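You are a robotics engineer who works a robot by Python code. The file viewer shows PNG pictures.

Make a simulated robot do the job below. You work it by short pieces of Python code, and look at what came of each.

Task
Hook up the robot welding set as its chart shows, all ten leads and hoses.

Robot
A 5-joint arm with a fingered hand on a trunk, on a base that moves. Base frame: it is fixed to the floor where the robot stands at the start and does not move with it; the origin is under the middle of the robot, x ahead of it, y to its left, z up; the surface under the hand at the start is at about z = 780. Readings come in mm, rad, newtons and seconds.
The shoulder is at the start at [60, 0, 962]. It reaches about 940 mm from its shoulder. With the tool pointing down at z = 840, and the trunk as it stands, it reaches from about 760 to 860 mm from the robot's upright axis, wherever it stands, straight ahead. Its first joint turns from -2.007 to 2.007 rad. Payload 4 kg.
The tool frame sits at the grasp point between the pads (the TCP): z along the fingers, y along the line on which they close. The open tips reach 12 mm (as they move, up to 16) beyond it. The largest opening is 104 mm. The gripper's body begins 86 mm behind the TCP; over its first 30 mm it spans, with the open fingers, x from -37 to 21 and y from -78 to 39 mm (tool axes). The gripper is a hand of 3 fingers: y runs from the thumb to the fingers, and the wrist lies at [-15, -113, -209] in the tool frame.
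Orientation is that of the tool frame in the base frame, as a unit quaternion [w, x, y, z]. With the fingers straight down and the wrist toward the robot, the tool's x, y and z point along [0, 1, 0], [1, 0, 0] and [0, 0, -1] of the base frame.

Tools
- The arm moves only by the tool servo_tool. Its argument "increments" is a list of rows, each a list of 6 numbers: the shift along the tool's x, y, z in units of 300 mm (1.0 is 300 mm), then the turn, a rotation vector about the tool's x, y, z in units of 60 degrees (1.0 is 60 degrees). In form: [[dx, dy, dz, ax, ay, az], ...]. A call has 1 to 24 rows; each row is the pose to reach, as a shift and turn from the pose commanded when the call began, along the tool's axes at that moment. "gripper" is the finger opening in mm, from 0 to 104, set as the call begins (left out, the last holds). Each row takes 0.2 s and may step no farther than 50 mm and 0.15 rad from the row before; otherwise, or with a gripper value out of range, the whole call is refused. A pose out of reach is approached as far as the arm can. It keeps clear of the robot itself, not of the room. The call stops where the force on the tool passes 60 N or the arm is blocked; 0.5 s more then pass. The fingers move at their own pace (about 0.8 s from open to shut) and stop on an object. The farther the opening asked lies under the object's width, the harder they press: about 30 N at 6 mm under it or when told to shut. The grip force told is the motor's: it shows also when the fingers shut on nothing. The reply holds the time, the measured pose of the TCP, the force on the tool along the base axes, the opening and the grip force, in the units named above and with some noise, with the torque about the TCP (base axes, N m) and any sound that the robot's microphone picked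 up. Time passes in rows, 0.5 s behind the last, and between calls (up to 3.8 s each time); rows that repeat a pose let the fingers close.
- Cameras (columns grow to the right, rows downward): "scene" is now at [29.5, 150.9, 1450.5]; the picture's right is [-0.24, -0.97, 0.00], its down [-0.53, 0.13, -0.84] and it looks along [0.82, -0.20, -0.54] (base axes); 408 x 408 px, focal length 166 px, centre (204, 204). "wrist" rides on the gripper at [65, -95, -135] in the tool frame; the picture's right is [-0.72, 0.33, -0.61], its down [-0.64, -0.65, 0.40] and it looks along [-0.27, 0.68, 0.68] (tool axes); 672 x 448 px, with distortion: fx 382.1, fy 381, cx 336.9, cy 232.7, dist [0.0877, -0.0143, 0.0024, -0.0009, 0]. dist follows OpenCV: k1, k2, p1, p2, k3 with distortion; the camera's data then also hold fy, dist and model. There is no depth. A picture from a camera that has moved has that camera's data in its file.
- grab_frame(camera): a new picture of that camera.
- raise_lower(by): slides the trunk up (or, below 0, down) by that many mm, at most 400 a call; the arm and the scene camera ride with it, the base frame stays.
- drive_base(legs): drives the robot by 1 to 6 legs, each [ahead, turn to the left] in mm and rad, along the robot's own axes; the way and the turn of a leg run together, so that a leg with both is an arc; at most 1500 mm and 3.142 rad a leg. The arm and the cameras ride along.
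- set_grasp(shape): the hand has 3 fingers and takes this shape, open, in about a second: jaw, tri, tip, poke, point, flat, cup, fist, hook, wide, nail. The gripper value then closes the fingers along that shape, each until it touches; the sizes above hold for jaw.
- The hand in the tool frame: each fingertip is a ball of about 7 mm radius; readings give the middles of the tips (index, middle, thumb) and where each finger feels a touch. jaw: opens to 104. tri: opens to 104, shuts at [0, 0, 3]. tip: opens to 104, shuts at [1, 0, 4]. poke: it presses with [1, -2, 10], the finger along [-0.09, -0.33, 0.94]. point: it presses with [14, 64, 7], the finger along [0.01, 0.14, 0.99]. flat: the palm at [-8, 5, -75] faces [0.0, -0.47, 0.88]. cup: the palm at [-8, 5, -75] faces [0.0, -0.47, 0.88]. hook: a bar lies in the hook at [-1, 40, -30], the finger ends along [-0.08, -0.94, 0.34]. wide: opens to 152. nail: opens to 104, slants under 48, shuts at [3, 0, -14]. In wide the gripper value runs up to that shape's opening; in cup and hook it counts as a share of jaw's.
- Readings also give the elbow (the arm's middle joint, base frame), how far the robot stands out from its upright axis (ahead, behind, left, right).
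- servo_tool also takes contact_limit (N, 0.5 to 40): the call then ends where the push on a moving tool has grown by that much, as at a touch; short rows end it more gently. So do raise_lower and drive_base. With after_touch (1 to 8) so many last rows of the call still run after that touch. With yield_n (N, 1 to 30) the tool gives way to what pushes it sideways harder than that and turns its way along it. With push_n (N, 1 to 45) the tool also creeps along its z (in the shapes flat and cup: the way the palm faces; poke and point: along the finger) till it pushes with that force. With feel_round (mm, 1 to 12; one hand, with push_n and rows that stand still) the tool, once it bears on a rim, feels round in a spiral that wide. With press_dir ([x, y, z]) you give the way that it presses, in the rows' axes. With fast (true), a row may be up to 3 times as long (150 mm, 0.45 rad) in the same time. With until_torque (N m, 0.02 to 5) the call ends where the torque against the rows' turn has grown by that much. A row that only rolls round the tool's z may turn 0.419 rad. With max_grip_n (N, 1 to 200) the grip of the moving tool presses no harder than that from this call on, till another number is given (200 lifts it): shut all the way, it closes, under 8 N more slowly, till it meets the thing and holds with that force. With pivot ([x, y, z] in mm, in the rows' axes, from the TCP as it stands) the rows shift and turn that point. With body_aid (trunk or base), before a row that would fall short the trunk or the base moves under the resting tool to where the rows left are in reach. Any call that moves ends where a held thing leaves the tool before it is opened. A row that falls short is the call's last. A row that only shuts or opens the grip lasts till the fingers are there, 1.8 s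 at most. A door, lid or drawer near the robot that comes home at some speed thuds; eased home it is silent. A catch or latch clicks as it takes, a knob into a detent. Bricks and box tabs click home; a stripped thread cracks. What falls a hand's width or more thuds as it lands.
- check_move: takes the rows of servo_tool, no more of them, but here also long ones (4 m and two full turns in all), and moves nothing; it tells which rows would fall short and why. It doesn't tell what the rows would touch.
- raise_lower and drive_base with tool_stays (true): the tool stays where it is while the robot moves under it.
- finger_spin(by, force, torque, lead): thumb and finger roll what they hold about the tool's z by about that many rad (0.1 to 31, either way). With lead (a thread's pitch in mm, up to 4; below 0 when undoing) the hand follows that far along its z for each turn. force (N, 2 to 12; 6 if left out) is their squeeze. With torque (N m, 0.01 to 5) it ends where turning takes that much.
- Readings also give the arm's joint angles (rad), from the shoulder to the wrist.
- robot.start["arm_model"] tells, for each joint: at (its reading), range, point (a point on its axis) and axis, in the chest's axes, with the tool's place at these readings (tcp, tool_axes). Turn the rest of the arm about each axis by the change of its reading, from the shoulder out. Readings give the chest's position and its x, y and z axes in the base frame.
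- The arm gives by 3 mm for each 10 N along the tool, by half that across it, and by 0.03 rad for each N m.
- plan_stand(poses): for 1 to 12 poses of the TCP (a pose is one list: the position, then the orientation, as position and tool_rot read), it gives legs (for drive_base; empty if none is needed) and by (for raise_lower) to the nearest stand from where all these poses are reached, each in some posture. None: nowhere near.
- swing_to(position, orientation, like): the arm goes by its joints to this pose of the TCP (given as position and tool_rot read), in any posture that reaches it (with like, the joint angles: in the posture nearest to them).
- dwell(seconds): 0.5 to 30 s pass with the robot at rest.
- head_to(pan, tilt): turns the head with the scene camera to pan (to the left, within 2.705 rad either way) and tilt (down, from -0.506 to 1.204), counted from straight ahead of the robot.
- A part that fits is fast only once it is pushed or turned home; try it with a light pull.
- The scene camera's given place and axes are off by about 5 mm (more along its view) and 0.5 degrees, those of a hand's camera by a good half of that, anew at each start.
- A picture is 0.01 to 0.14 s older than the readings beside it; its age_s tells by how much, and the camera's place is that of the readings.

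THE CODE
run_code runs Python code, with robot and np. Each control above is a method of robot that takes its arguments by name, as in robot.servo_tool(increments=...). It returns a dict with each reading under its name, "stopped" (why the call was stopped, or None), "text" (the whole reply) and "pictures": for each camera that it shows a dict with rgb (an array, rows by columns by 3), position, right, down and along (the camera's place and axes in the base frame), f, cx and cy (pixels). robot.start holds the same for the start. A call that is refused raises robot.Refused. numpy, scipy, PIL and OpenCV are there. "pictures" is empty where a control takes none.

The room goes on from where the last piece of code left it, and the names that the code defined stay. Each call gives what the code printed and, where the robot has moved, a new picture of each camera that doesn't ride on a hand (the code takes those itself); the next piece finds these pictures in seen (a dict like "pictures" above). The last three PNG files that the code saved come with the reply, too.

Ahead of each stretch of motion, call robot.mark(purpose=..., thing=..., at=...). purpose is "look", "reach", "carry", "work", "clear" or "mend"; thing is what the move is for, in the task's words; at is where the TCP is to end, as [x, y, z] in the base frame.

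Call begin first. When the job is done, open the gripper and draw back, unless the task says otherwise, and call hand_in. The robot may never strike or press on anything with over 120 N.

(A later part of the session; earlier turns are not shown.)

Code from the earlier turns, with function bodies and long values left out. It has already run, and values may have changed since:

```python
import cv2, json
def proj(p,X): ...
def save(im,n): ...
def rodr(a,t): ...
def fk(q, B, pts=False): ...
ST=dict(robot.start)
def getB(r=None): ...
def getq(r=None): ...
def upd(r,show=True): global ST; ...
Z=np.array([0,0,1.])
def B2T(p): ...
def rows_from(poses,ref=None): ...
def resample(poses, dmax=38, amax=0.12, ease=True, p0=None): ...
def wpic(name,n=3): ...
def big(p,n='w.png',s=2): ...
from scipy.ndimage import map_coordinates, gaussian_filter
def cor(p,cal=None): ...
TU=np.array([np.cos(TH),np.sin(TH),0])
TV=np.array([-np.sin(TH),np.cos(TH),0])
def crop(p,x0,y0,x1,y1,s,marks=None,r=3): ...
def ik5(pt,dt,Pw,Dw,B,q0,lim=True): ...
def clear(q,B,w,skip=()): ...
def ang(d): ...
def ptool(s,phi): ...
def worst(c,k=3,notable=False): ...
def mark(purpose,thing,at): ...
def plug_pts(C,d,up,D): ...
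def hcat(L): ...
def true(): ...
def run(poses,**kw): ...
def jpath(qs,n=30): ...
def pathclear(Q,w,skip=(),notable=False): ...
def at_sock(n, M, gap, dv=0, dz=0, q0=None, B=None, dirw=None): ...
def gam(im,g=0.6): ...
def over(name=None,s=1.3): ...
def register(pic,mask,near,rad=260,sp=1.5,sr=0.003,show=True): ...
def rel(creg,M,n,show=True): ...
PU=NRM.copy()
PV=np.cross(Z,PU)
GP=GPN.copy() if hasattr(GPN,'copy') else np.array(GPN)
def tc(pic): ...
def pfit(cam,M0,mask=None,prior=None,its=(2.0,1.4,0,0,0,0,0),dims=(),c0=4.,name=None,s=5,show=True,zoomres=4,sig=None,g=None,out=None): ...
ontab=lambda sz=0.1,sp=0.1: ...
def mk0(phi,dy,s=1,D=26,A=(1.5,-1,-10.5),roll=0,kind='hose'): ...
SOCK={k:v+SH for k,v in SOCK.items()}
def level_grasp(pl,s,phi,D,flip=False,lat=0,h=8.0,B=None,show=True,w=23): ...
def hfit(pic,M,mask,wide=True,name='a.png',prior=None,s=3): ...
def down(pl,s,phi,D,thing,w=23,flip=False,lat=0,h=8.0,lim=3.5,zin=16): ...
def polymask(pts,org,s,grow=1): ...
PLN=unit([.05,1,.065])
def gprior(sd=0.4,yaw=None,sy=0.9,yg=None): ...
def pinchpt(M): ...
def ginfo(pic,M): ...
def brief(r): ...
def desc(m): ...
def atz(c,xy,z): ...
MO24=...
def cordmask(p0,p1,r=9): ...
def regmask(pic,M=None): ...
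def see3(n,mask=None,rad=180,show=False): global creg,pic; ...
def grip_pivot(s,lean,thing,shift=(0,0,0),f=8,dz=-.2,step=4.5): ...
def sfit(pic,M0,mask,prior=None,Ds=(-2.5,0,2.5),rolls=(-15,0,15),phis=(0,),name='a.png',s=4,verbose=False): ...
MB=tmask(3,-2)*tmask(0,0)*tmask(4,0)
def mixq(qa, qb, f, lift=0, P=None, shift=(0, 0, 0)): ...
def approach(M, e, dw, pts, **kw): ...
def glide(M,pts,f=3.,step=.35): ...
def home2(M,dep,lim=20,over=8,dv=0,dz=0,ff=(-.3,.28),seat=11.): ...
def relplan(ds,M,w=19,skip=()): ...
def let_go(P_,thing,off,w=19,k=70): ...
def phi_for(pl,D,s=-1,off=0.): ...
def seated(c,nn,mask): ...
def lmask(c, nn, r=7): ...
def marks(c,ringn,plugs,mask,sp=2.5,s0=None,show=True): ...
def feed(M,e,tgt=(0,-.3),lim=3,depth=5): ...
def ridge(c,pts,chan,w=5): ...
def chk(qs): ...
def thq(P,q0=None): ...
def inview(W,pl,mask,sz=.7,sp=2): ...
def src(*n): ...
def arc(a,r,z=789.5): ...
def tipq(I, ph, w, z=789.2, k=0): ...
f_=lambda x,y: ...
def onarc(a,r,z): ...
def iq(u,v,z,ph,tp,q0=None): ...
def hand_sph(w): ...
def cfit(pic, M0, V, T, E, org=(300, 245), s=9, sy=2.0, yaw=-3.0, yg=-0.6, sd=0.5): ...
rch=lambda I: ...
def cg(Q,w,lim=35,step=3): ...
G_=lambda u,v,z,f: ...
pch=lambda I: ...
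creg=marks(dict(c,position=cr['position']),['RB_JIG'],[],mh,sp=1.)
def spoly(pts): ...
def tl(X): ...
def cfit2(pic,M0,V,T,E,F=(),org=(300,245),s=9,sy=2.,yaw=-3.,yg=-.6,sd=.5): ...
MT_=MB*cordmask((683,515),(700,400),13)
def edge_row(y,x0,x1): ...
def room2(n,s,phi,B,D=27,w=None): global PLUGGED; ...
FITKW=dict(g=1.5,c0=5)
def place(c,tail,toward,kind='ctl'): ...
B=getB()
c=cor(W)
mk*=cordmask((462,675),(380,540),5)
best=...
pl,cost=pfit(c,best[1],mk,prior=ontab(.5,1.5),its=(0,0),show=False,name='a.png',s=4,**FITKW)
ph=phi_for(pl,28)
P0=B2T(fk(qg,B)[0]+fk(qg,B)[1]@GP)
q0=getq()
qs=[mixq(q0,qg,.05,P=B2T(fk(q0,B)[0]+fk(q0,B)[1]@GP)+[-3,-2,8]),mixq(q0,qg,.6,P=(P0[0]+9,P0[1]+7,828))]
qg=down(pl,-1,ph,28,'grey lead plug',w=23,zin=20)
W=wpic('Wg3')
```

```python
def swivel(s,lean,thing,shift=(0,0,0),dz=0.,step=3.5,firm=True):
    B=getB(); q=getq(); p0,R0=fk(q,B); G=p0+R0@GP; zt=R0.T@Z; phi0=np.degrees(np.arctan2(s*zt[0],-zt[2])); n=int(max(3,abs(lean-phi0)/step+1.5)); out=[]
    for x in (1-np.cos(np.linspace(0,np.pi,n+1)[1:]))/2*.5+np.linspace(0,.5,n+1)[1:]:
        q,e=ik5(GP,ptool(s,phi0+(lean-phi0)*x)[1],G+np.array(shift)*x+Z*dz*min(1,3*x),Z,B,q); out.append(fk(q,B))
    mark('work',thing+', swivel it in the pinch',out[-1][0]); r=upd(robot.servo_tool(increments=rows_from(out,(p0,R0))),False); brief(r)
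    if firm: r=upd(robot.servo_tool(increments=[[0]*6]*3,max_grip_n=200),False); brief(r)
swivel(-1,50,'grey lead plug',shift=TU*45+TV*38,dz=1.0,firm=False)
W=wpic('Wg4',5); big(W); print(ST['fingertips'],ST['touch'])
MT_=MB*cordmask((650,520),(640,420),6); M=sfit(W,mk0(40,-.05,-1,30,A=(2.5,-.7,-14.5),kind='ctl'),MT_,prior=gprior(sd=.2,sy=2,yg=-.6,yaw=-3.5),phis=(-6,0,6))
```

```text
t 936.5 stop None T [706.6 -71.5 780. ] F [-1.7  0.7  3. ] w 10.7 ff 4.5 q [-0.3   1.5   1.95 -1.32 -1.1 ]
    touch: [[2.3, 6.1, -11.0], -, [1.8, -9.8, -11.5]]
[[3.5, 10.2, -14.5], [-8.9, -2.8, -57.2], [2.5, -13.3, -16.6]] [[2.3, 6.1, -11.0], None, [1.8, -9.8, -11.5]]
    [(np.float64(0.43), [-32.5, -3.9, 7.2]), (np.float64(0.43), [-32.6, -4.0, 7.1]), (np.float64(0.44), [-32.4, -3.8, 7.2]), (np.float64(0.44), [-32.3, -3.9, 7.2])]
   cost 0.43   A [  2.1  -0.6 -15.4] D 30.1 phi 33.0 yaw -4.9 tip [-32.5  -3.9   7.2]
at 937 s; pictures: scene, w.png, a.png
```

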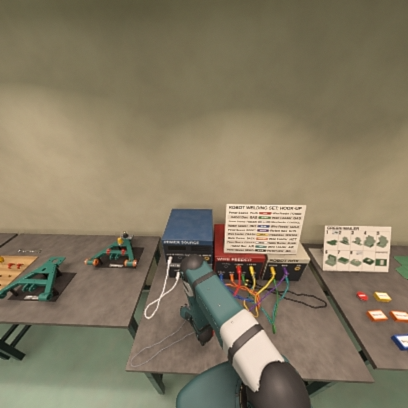

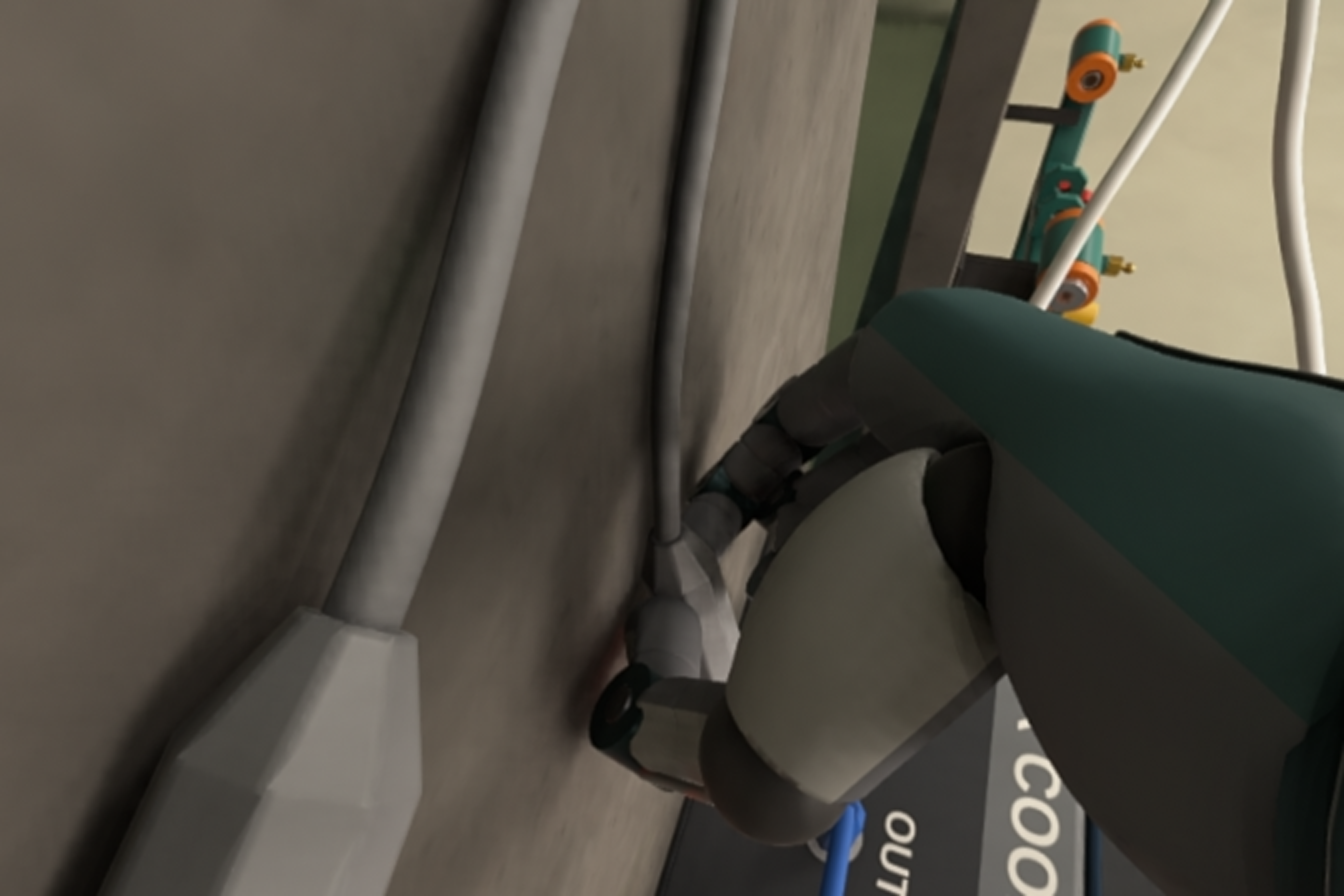

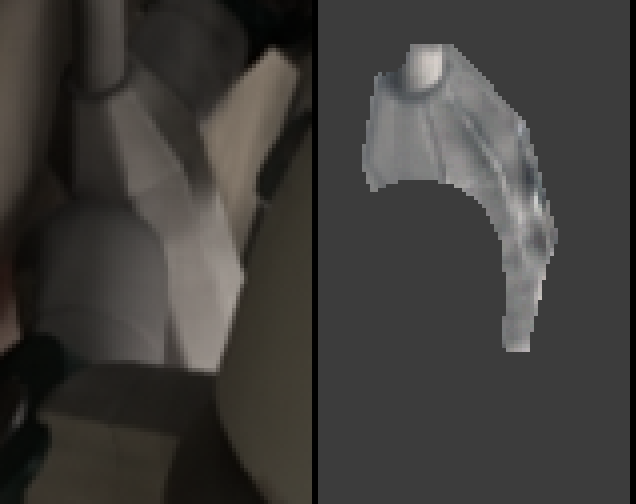

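```python
n='PS_FEEDER'; B=getB(); qa=getq(); qe=at_sock(n,M,23,dz=14)[0]; print(qe.round(2))
qs=[mixq(qa,qe,.03,P=(702,-66,820)),mixq(qa,qe,.35,P=(712,-35,915)),mixq(qa,qe,.8,P=(765,-6,995)),qe]
P_,Q=jpath(qs); print(pathclear(Q[10:],12)); print(cg(Q,12,30)); qi=at_sock(n,M,-11.3)[0]; print(cg(qi[None],12,30),worst(clear(qi,B,12),3))
r=upd(robot.servo_tool(increments=[[0]*6]*3,max_grip_n=200),False); brief(r)
mark('carry','grey lead plug to power source FEEDER',fk(qe,B)[0]); r=run(resample(P_,28,.11))
W=wpic('Wg5',6); big(W); save(gam(crop(W,300,245,390,355,9),.7),'b.png')
```

```text
[-0.3   0.86  1.7   0.1  -1.37]
[('PS_COOLER', 18.6, (19, 110)), ('table', 24.1, (0, 0)), ('PS_ROBOT', 33.4, (26, 110))]
{'white': ((20.4, 5), 120)}
{'white': ((2.9, 6), 0), 'pur2': ((27.9, 27), 0)} [('PS_COOLER', -0.7, 6), ('PS_ROBOT', 18.2, 27), ('PS', 20.6, 19)]
t 937.4 stop None T [707.1 -71.4 779.9] F [-0.3  0.6  2.6] w 9.3 ff 30.3 q [-0.3   1.5   1.94 -1.32 -1.1 ]
    touch: [[2.7, 5.4, -13.5], -, [2.0, -8.8, -14.3]]
t 940.4 stop None T [824.7   1.4 988.2] F [-0.4 -0.2 -1.2] w 8.6 ff 29.8 q [-0.3   0.86  1.71  0.09 -1.36]
    touch: [[2.6, 7.1, -15.0], -, [2.0, -9.1, -16.3]]
at 940 s; pictures: scene, w.png, b.png
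```

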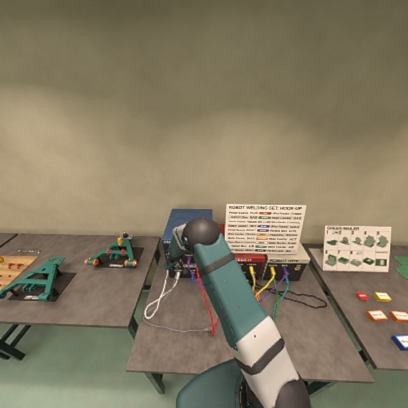

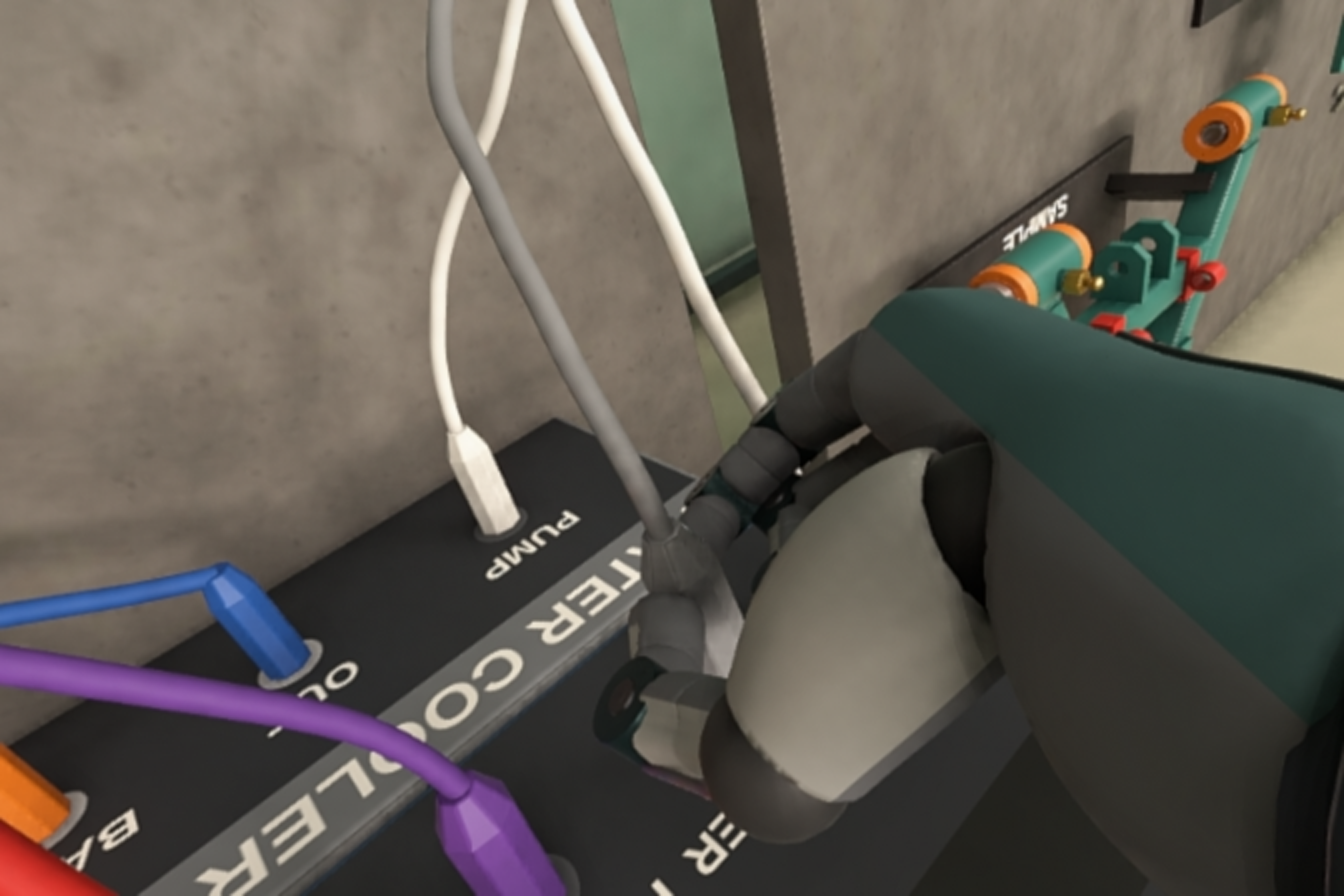

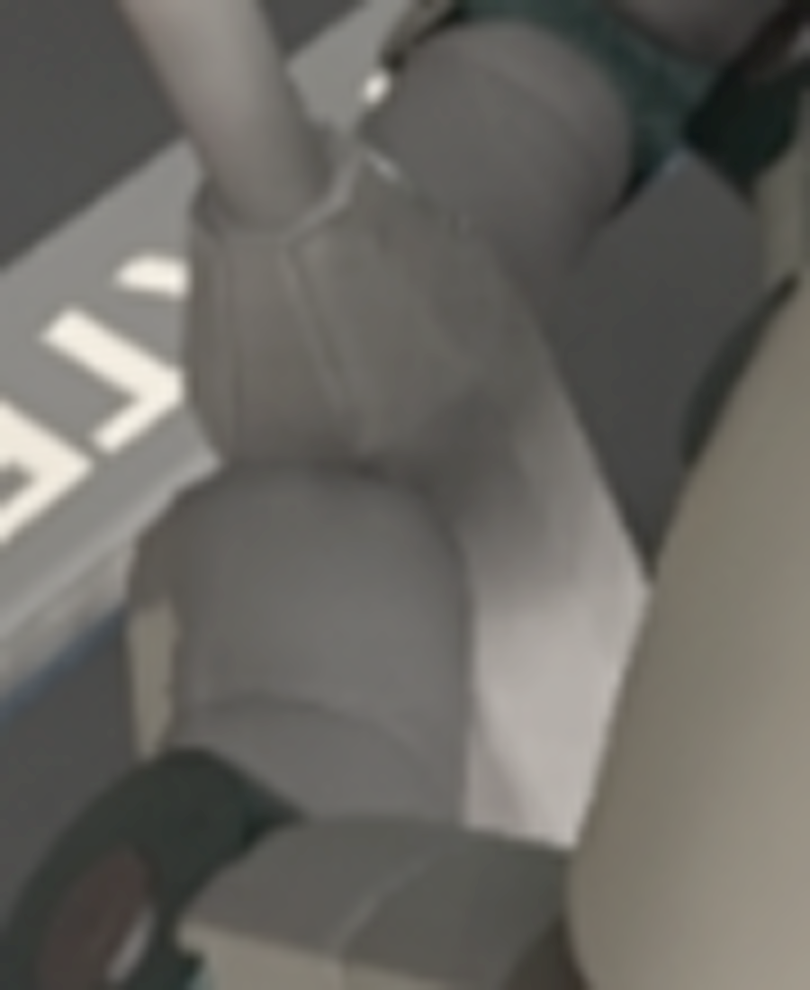

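```python
W=wpic('Wg5b',16); pic=W; MT_=MB*cordmask((655,520),(615,445),6)
Ma=sfit(W,M,MT_,prior=gprior(sd=.2,sy=2,yg=-.6,yaw=-3.5),phis=(-3,0,3)); 
I=crop(W,305,250,385,345,11).astype(float).mean(2); I=np.clip((I-35)/(120-35),0,1)**.7*255; im=np.repeat(I[...,None],3,2).astype(np.uint8); im2=im.copy()
for uv in proj(tc(W),plug_pts(*Ma)[0]): cv2.circle(im2,(int((uv[0]-305+.5)*11),int((uv[1]-250+.5)*11)),3,(255,0,0),-1)
save(hcat([im,im2]),'b.png')
cr=register(pic,regmask(pic,Ma),SOCK[n],rad=200); rel(cr,Ma,n); print(ST['fingertips'])
```

```text
[(np.float64(0.3), [-37.7, -3.4, 3.8]), (np.float64(0.3), [-38.0, -3.4, 3.4]), (np.float64(0.32), [-37.4, -2.9, 3.8]), (np.float64(0.36), [-32.9, -1.8, 2.3])]
   cost 0.28   A [  2.   -0.6 -16. ] D 33.3 phi 26.3 yaw -4.4 tip [-37.9  -3.3   3.8]
reg [2.9 2.  2. ] [ 0.11 -0.14 -0.  ] sd [0.1 0.1 0.1] 6777 3.2
   tip(depth,left,up) [-19.3   6.4  19.5] dir [3.9 5.6]
[[2.4, 10.1, -14.8], [-8.4, -1.7, -59.0], [1.8, -11.4, -16.2]]
at 940 s; pictures: a.png, b.png
```

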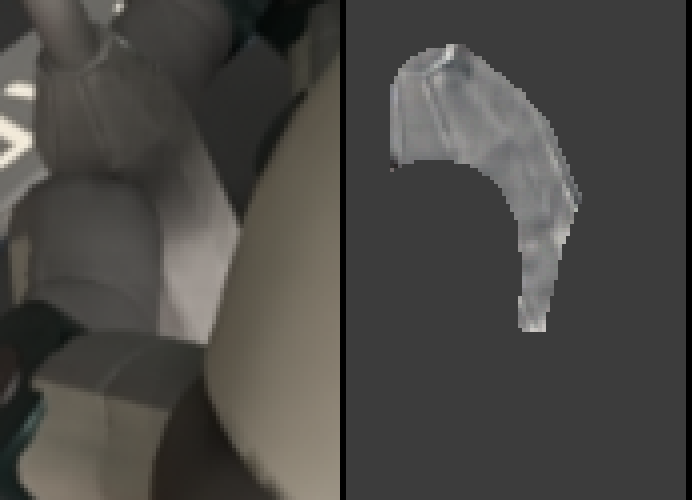

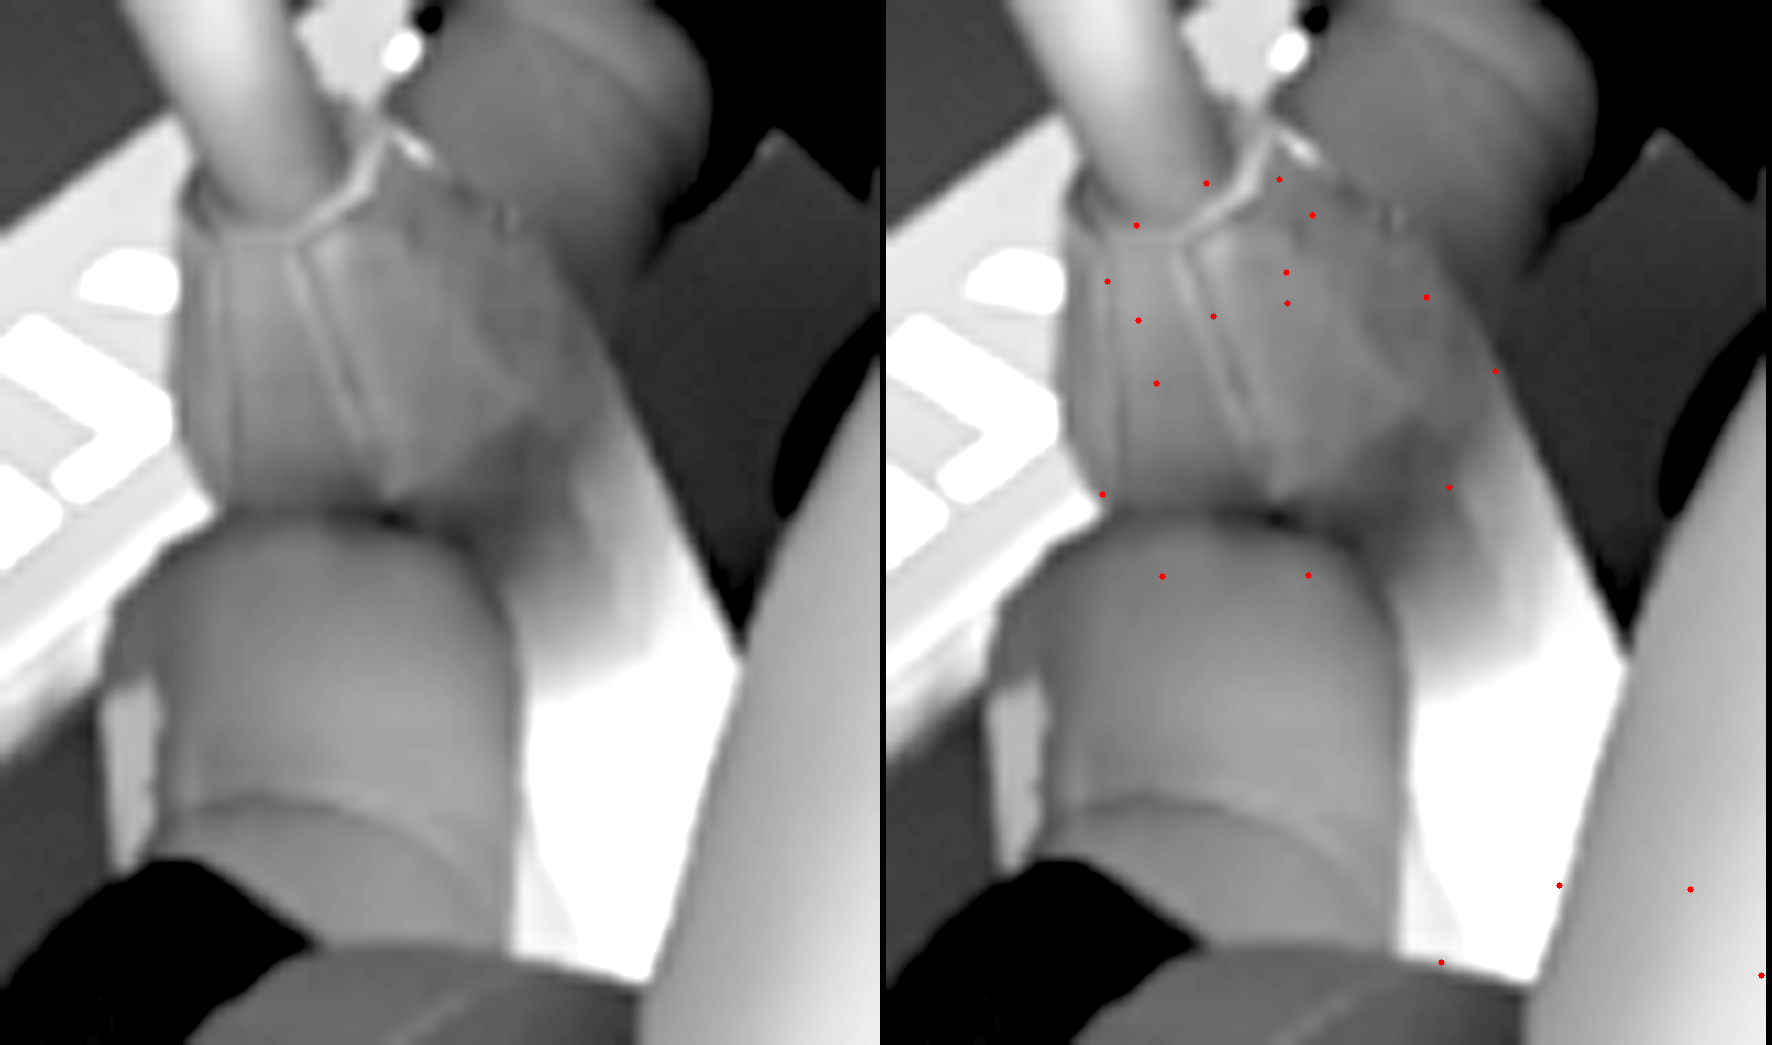

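```python
I=W['rgb'].astype(float).mean(2); cvv=lambda a:(np.array(a,float)+.5)/11-.5+np.array((305,250)); inv=lambda a:tuple(((np.array(a)-(305,250))+.5)*11-.5)
E=[]
for y in np.arange(284,308,3.):
    x0=cvv((574,296))[0]+(y-cvv((574,296))[1])*166/364; xs=np.arange(x0-2.5,x0+2.6,.05); pr_=map_coordinates(I,[np.full(len(xs),y),xs],order=3); g=-np.gradient(pr_); k=g.argmax(); E.append((4,inv((xs[k],y))))
print([tuple(np.round(e[1])) for e in E])
V=[(172,425),None,(392,497),(535,405),None]; T=[(180,195),(215,245),(295,243),(368,190),(388,125)]
M0=(Ma[0]-Ma[1]*3.5,)+tuple(Ma[1:])
Mb=cfit2(W,M0,V,T,E[1::2]+[(0,(213,510))],org=(305,250),s=11,yaw=-4,sd=.4)
J=crop(W,305,250,385,345,11).astype(float).mean(2); J=np.clip((J-35)/(170-35),0,1)**.8*255; im=np.repeat(J[...,None],3,2).astype(np.uint8); im2=im.copy()
P=proj(tc(W),plug_pts(*Mb)[0]); f_=lambda uv:(int((uv[0]-305+.5)*11),int((uv[1]-250+.5)*11))
for i in range(8): cv2.line(im2,f_(P[i]),f_(P[8+i]),(255,0,0),1); cv2.line(im2,f_(P[16+i]),f_(P[8+i]),(255,0,0),1); cv2.line(im2,f_(P[8+(i+1)%8]),f_(P[8+i]),(0,255,0),1)
save(hcat([im,im2]),'b.png'); Mc=hfit(W,Mb,MT_,wide=False,prior=gprior(sd=.2,sy=2,yg=-.6,yaw=-3.5),name='a.png',s=4)
for m in (Mb,Mc): rel(cr,m,n)
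```

```text
[(np.float64(617.0), np.float64(379.0)), (np.float64(630.0), np.float64(412.0)), (np.float64(647.0), np.float64(445.0)), (np.float64(660.0), np.float64(478.0)), (np.float64(673.0), np.float64(511.0)), (np.float64(685.0), np.float64(544.0)), (np.float64(703.0), np.float64(577.0)), (np.float64(716.0), np.float64(610.0))]
cost 2.9 sd [0.39 0.48 0.6  0.91 1.36 1.17]   A [  1.9  -0.9 -16.1] D 28.6 phi 27.3 yaw -2.8 tip [-33.5  -2.3   2.2]
   cost 0.36   A [  2.   -0.6 -15.8] D 28.0 phi 28.0 yaw -1.9 tip [-32.6  -1.4   2.6]
   tip(depth,left,up) [-24.    6.6  18.1] dir [4.8 4. ]
   tip(depth,left,up) [-24.5   6.9  17.1] dir [5.3 3.1]
at 940 s; pictures: b.png, a.png
```

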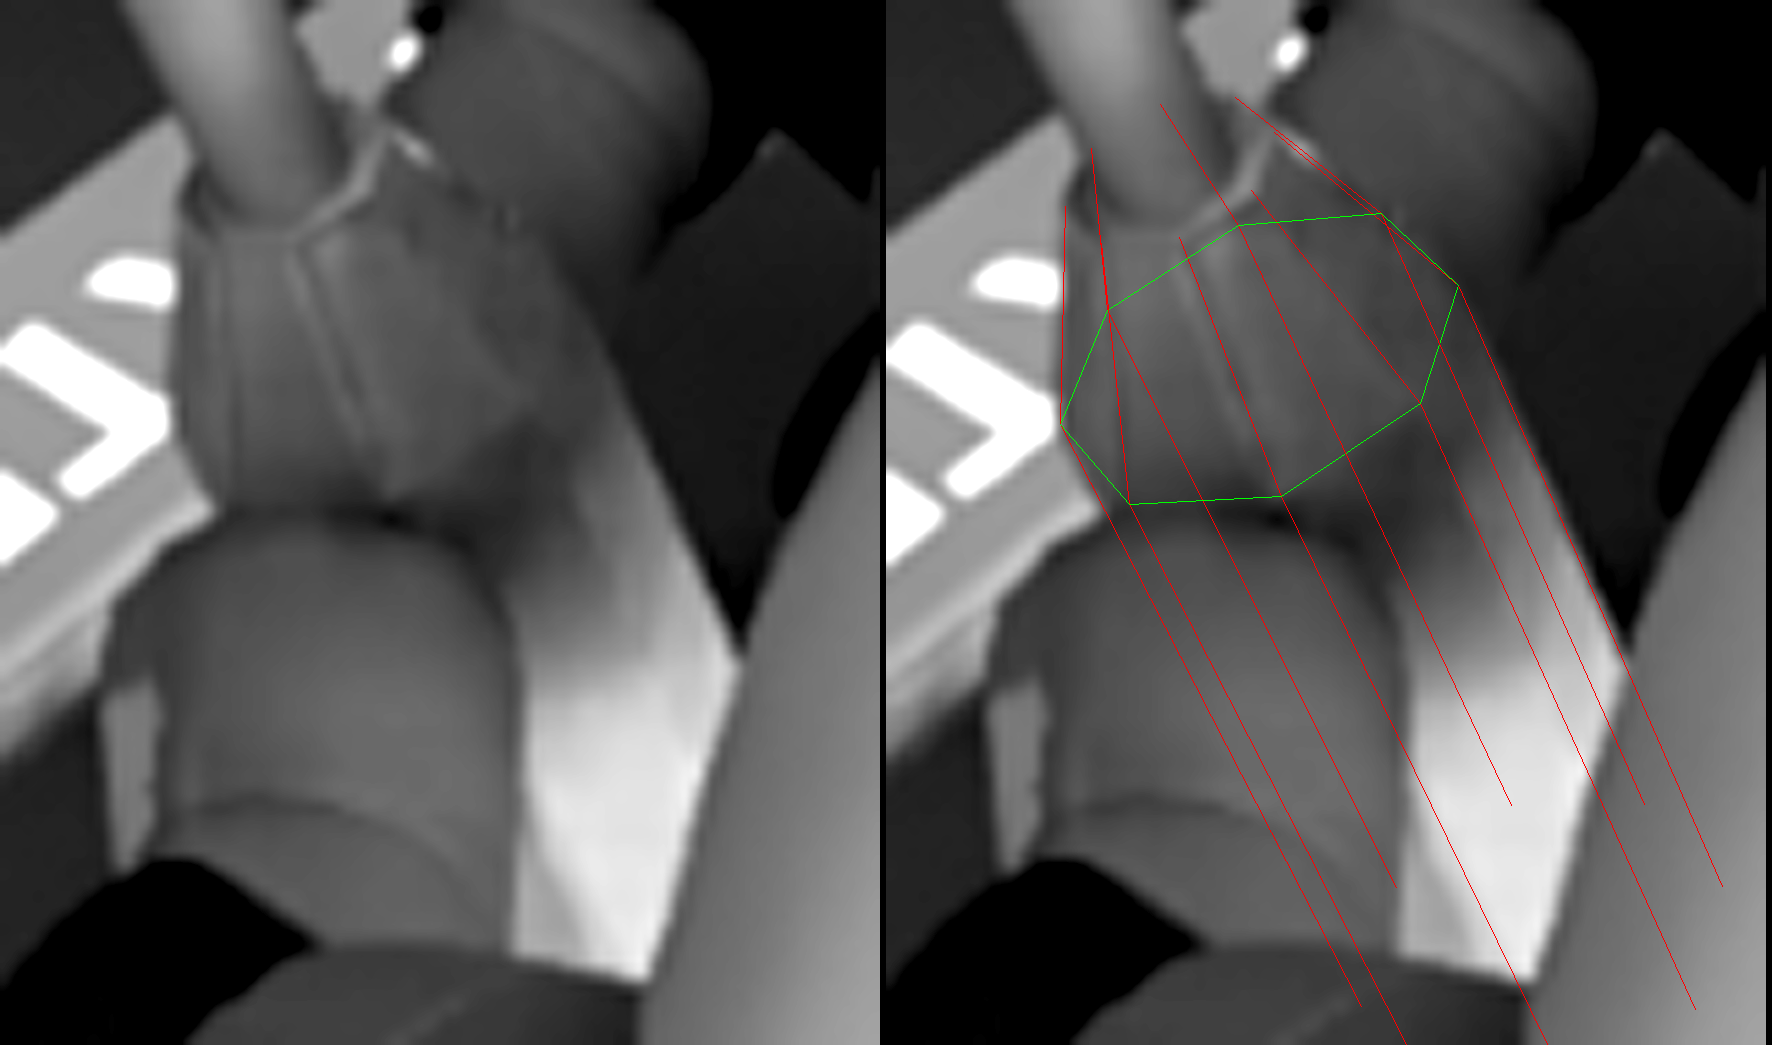

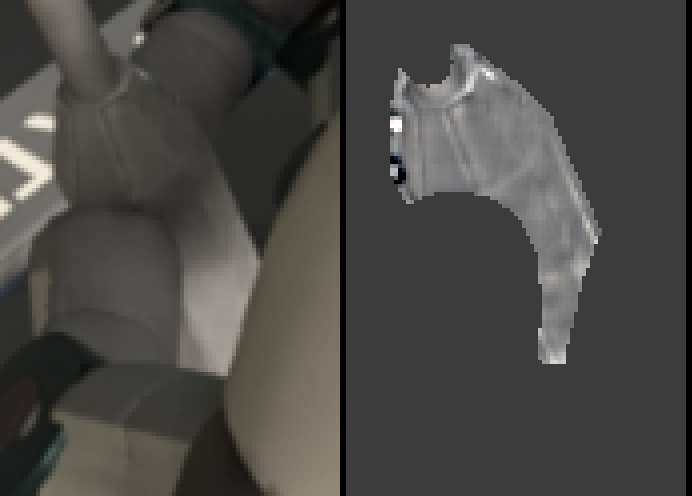

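```python
Rr=rodr(PLN,np.radians(.5)); A_=pinchpt(Mb); M=(A_+Rr@(Mb[0]-A_),Rr@Mb[1],Rr@Mb[2],Mb[3]); ginfo(W,M)
p_,R_,e=rel(cr,M,n); d=R_@M[1]; dw=np.degrees([d@PV,d[2]]); REF=[W,M]
mark('carry','grey lead plug into power source FEEDER',true()[0]+PU*(11.3-e[0])-Z*e[2]-PV*e[1])
approach(M,e,dw+[0,1.],[(-12,1,5),(-5,0,0)])
M1,e1,dw1=see3(n,rad=180,show=True); ginfo(pic,M1); big(pic)
def wirev(pic,m,org=(305,250),s=11,sz=(80,95),lo=30,hi=170):
    J=crop(pic,org[0],org[1],org[0]+sz[0],org[1]+sz[1],s).astype(float).mean(2); J=np.clip((J-lo)/(hi-lo),0,1)**.7*255; im=np.repeat(J[...,None],3,2).astype(np.uint8); im2=im.copy()
    P=proj(tc(pic),plug_pts(*m)[0]); f_=lambda uv:(int((uv[0]-org[0]+.5)*s),int((uv[1]-org[1]+.5)*s))
    for i in range(8): cv2.line(im2,f_(P[i]),f_(P[8+i]),(255,0,0),1); cv2.line(im2,f_(P[16+i]),f_(P[8+i]),(255,0,0),1); cv2.line(im2,f_(P[8+(i+1)%8]),f_(P[8+i]),(0,255,0),1)
    return hcat([im,im2])
save(wirev(wpic('Wg6',12),M1),'b.png')
```

```text
A [  1.9  -0.9 -16.1] D 28.6 phi 27.8 yaw -2.8 tip [-33.3  -2.3   2.5]
   tip(depth,left,up) [-24.    6.4  17.8] dir [4.5 3.6]
t 942.5 stop None T [844.1  -1.1 973.1] F [-0.6  0.1 -0.2] w 8.5 ff 29.9 q [-0.28  0.94  1.56  0.24 -1.3 ]
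    touch: [[2.8, 6.8, -15.1], -, [1.9, -8.9, -15.8]]
   track [ 0.83 -0.01 -0.89  0.59] res 1.92 tip [-34.3  -2.3   2.4]
reg [2.6 2.1 2.1] [0.12 0.01 0.02] sd [0.1 0.1 0.1] 5138 2.8
   tip(depth,left,up) [-2.1  0.1  0.2] dir [ 0.4 -0.2]
   A [  1.9  -0.9 -16.1] D 29.4 phi 27.0 yaw -2.8 tip [-34.3  -2.3   2.4]
at 943 s; pictures: scene, w.png, b.png
```

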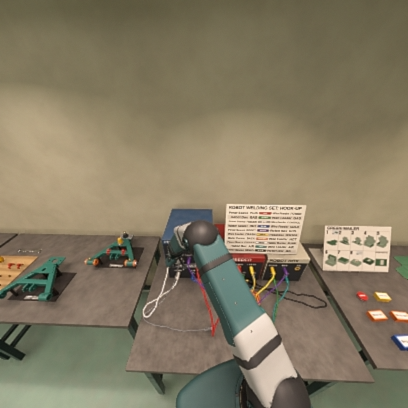

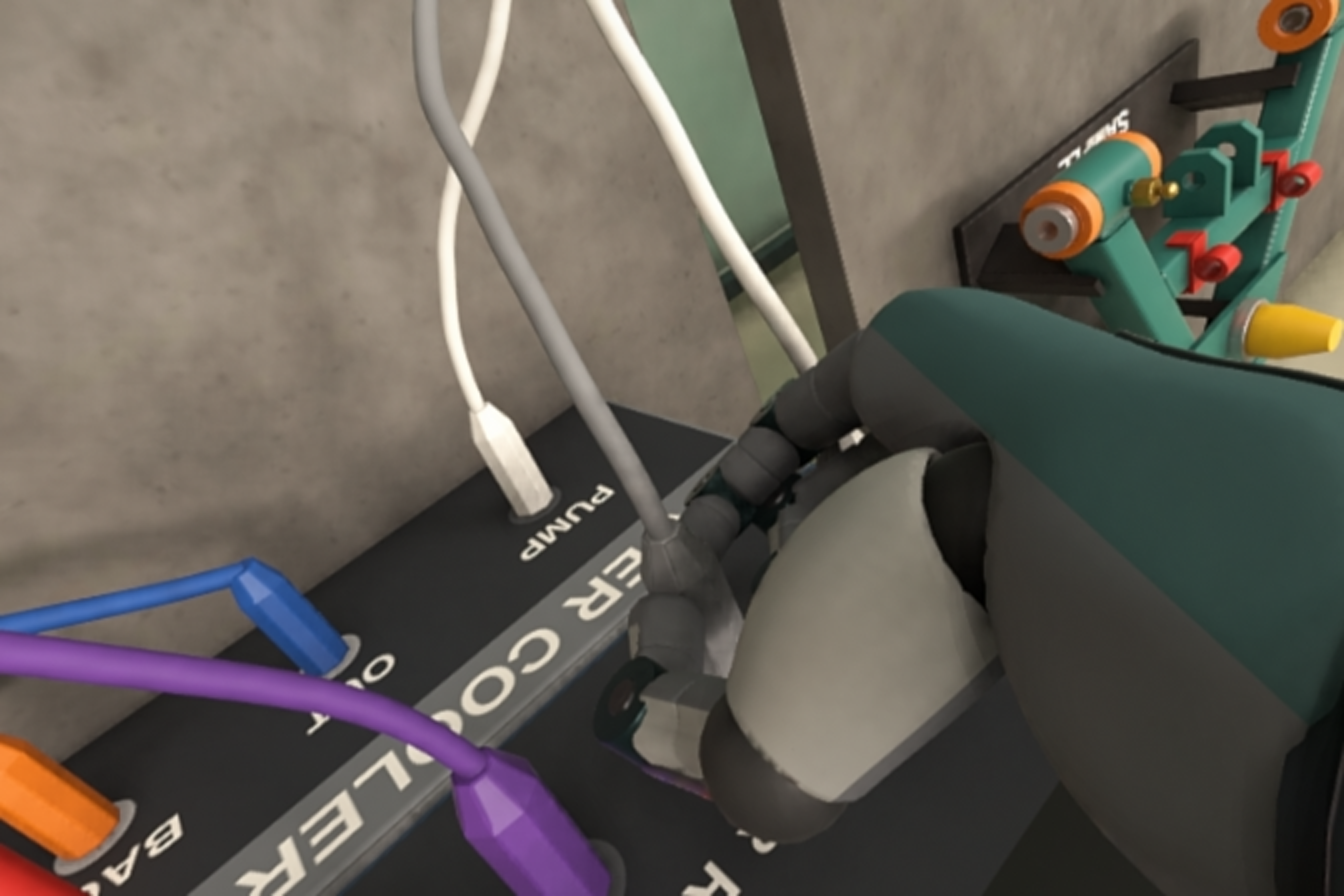

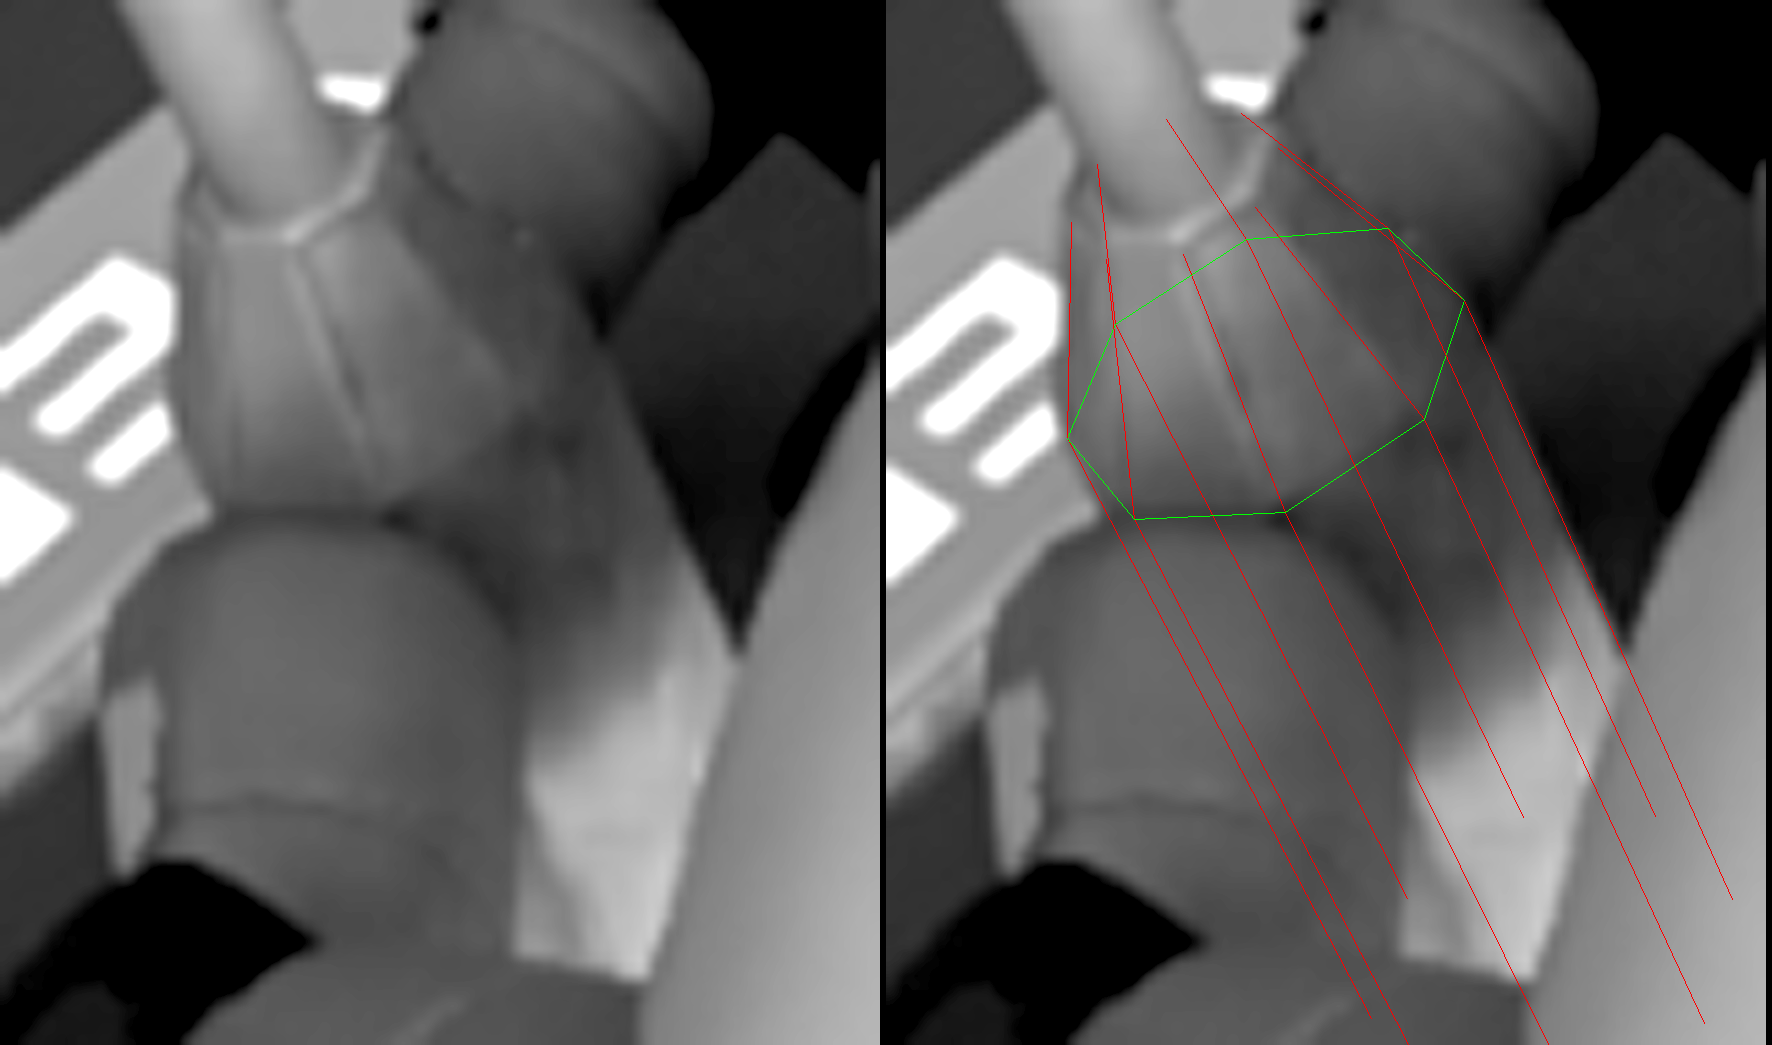

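```python
p_,R_,e=rel(creg,M,n); REF=[pic,M]; p0=true()[0]
r=feed(M,e,(0,-.8),lim=4,depth=6); print(B2T(true()[0]-p0).round(1))
M1,e1,dw1=see3(n,rad=180); rel(creg,M,n); save(wirev(pic,M),'b.png')
```

```text
tip(depth,left,up) [-3.  -0.2 -0.3] dir [-0.1 -1. ]
t 945.8 stop stopped in row 12: the force on the tool changed by as much  T [850.6  -3.3 974.7] F [-1.9  0.4 -0.4] w 8.5 ff 29.7 q [-0.27  0.95  1.54  0.25 -1.31]
    touch: [[3.2, 7.4, -15.1], -, [1.3, -9.4, -16.4]]
[ 6.9 -0.1  1.6]
   track [-0.29 -0.29 -0.31  2.21] res 1.32 tip [-33.3  -2.2   1.9]
   tip(depth,left,up) [ 3.5 -1.   0.9] dir [ 0.2 -0.5]
   tip(depth,left,up) [ 3.8 -1.3  0.5] dir [ 0.1 -0.8]
at 946 s; pictures: scene, b.png
```

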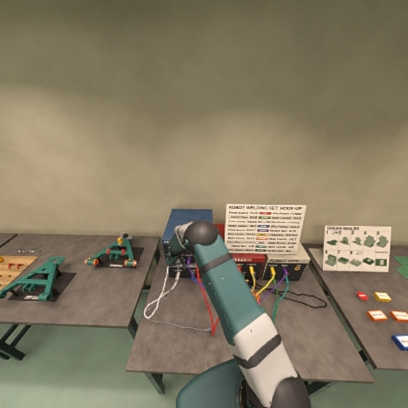

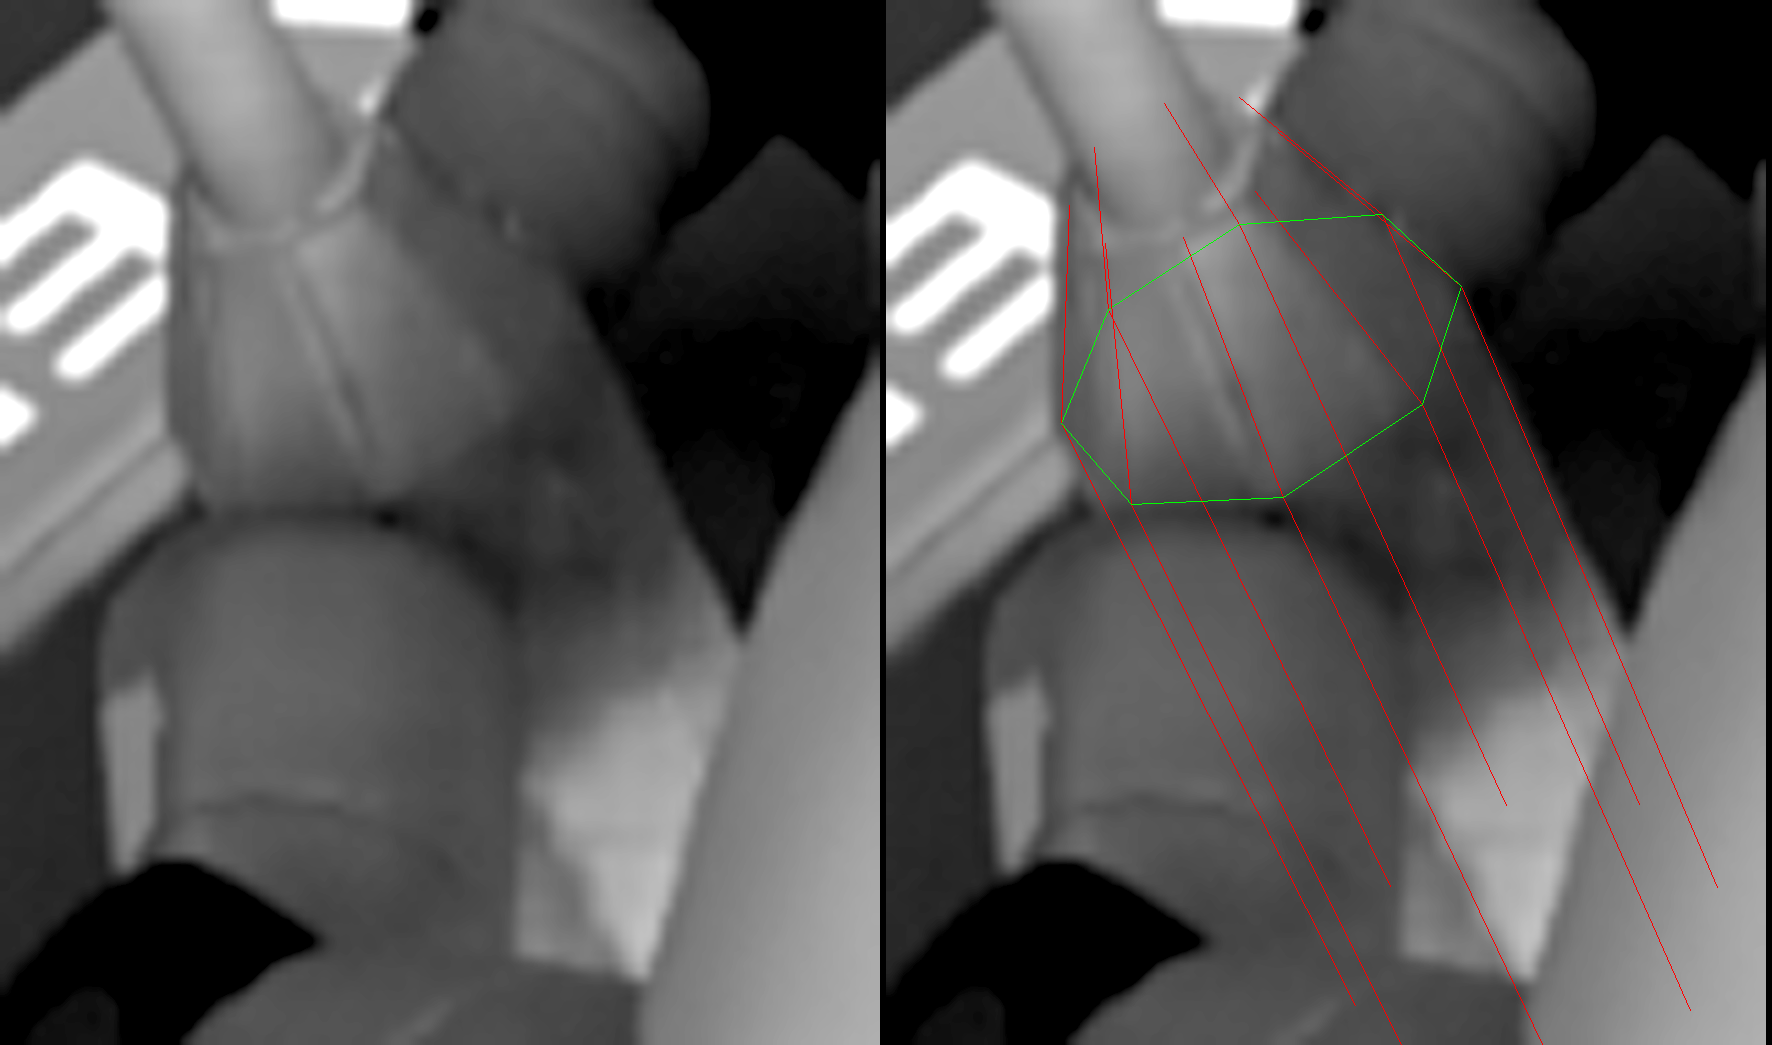

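```python
p0=true()[0]; mark('work','grey lead plug, push home in FEEDER',p0+PU*8)
r=home2(M,3.7,lim=20,over=6.5,dv=.7,dz=-.3,ff=(-.05,.03)); print(B2T(true()[0]-p0).round(1),ST['touch'])
M1,e1,dw1=see3(n,rad=180); big(pic); S=over('Sx22',1.6)
```

```text
t 947.6 stop None T [858.5  -2.1 974.4] F [-13.2  -1.8  -1.9] w 8.6 ff 30.2 q [-0.26  0.97  1.49  0.28 -1.33]
    touch: [[3.2, 7.3, -13.6], -, [2.9, -8.8, -15.4]]
    heard: snap
snap [-0.07 -0.18  0.37]
[ 8.5 -1.8 -0.6] [[3.2, 7.3, -13.6], None, [2.9, -8.8, -15.4]]
   track [-0.79 -0.4  -1.5   2.18] res 1.84 tip [-33.3  -2.2   0.9]
   tip(depth,left,up) [11.6 -0.1  1.4] dir [1.5 0.3]
at 948 s; pictures: scene, w.png, o2.png
```

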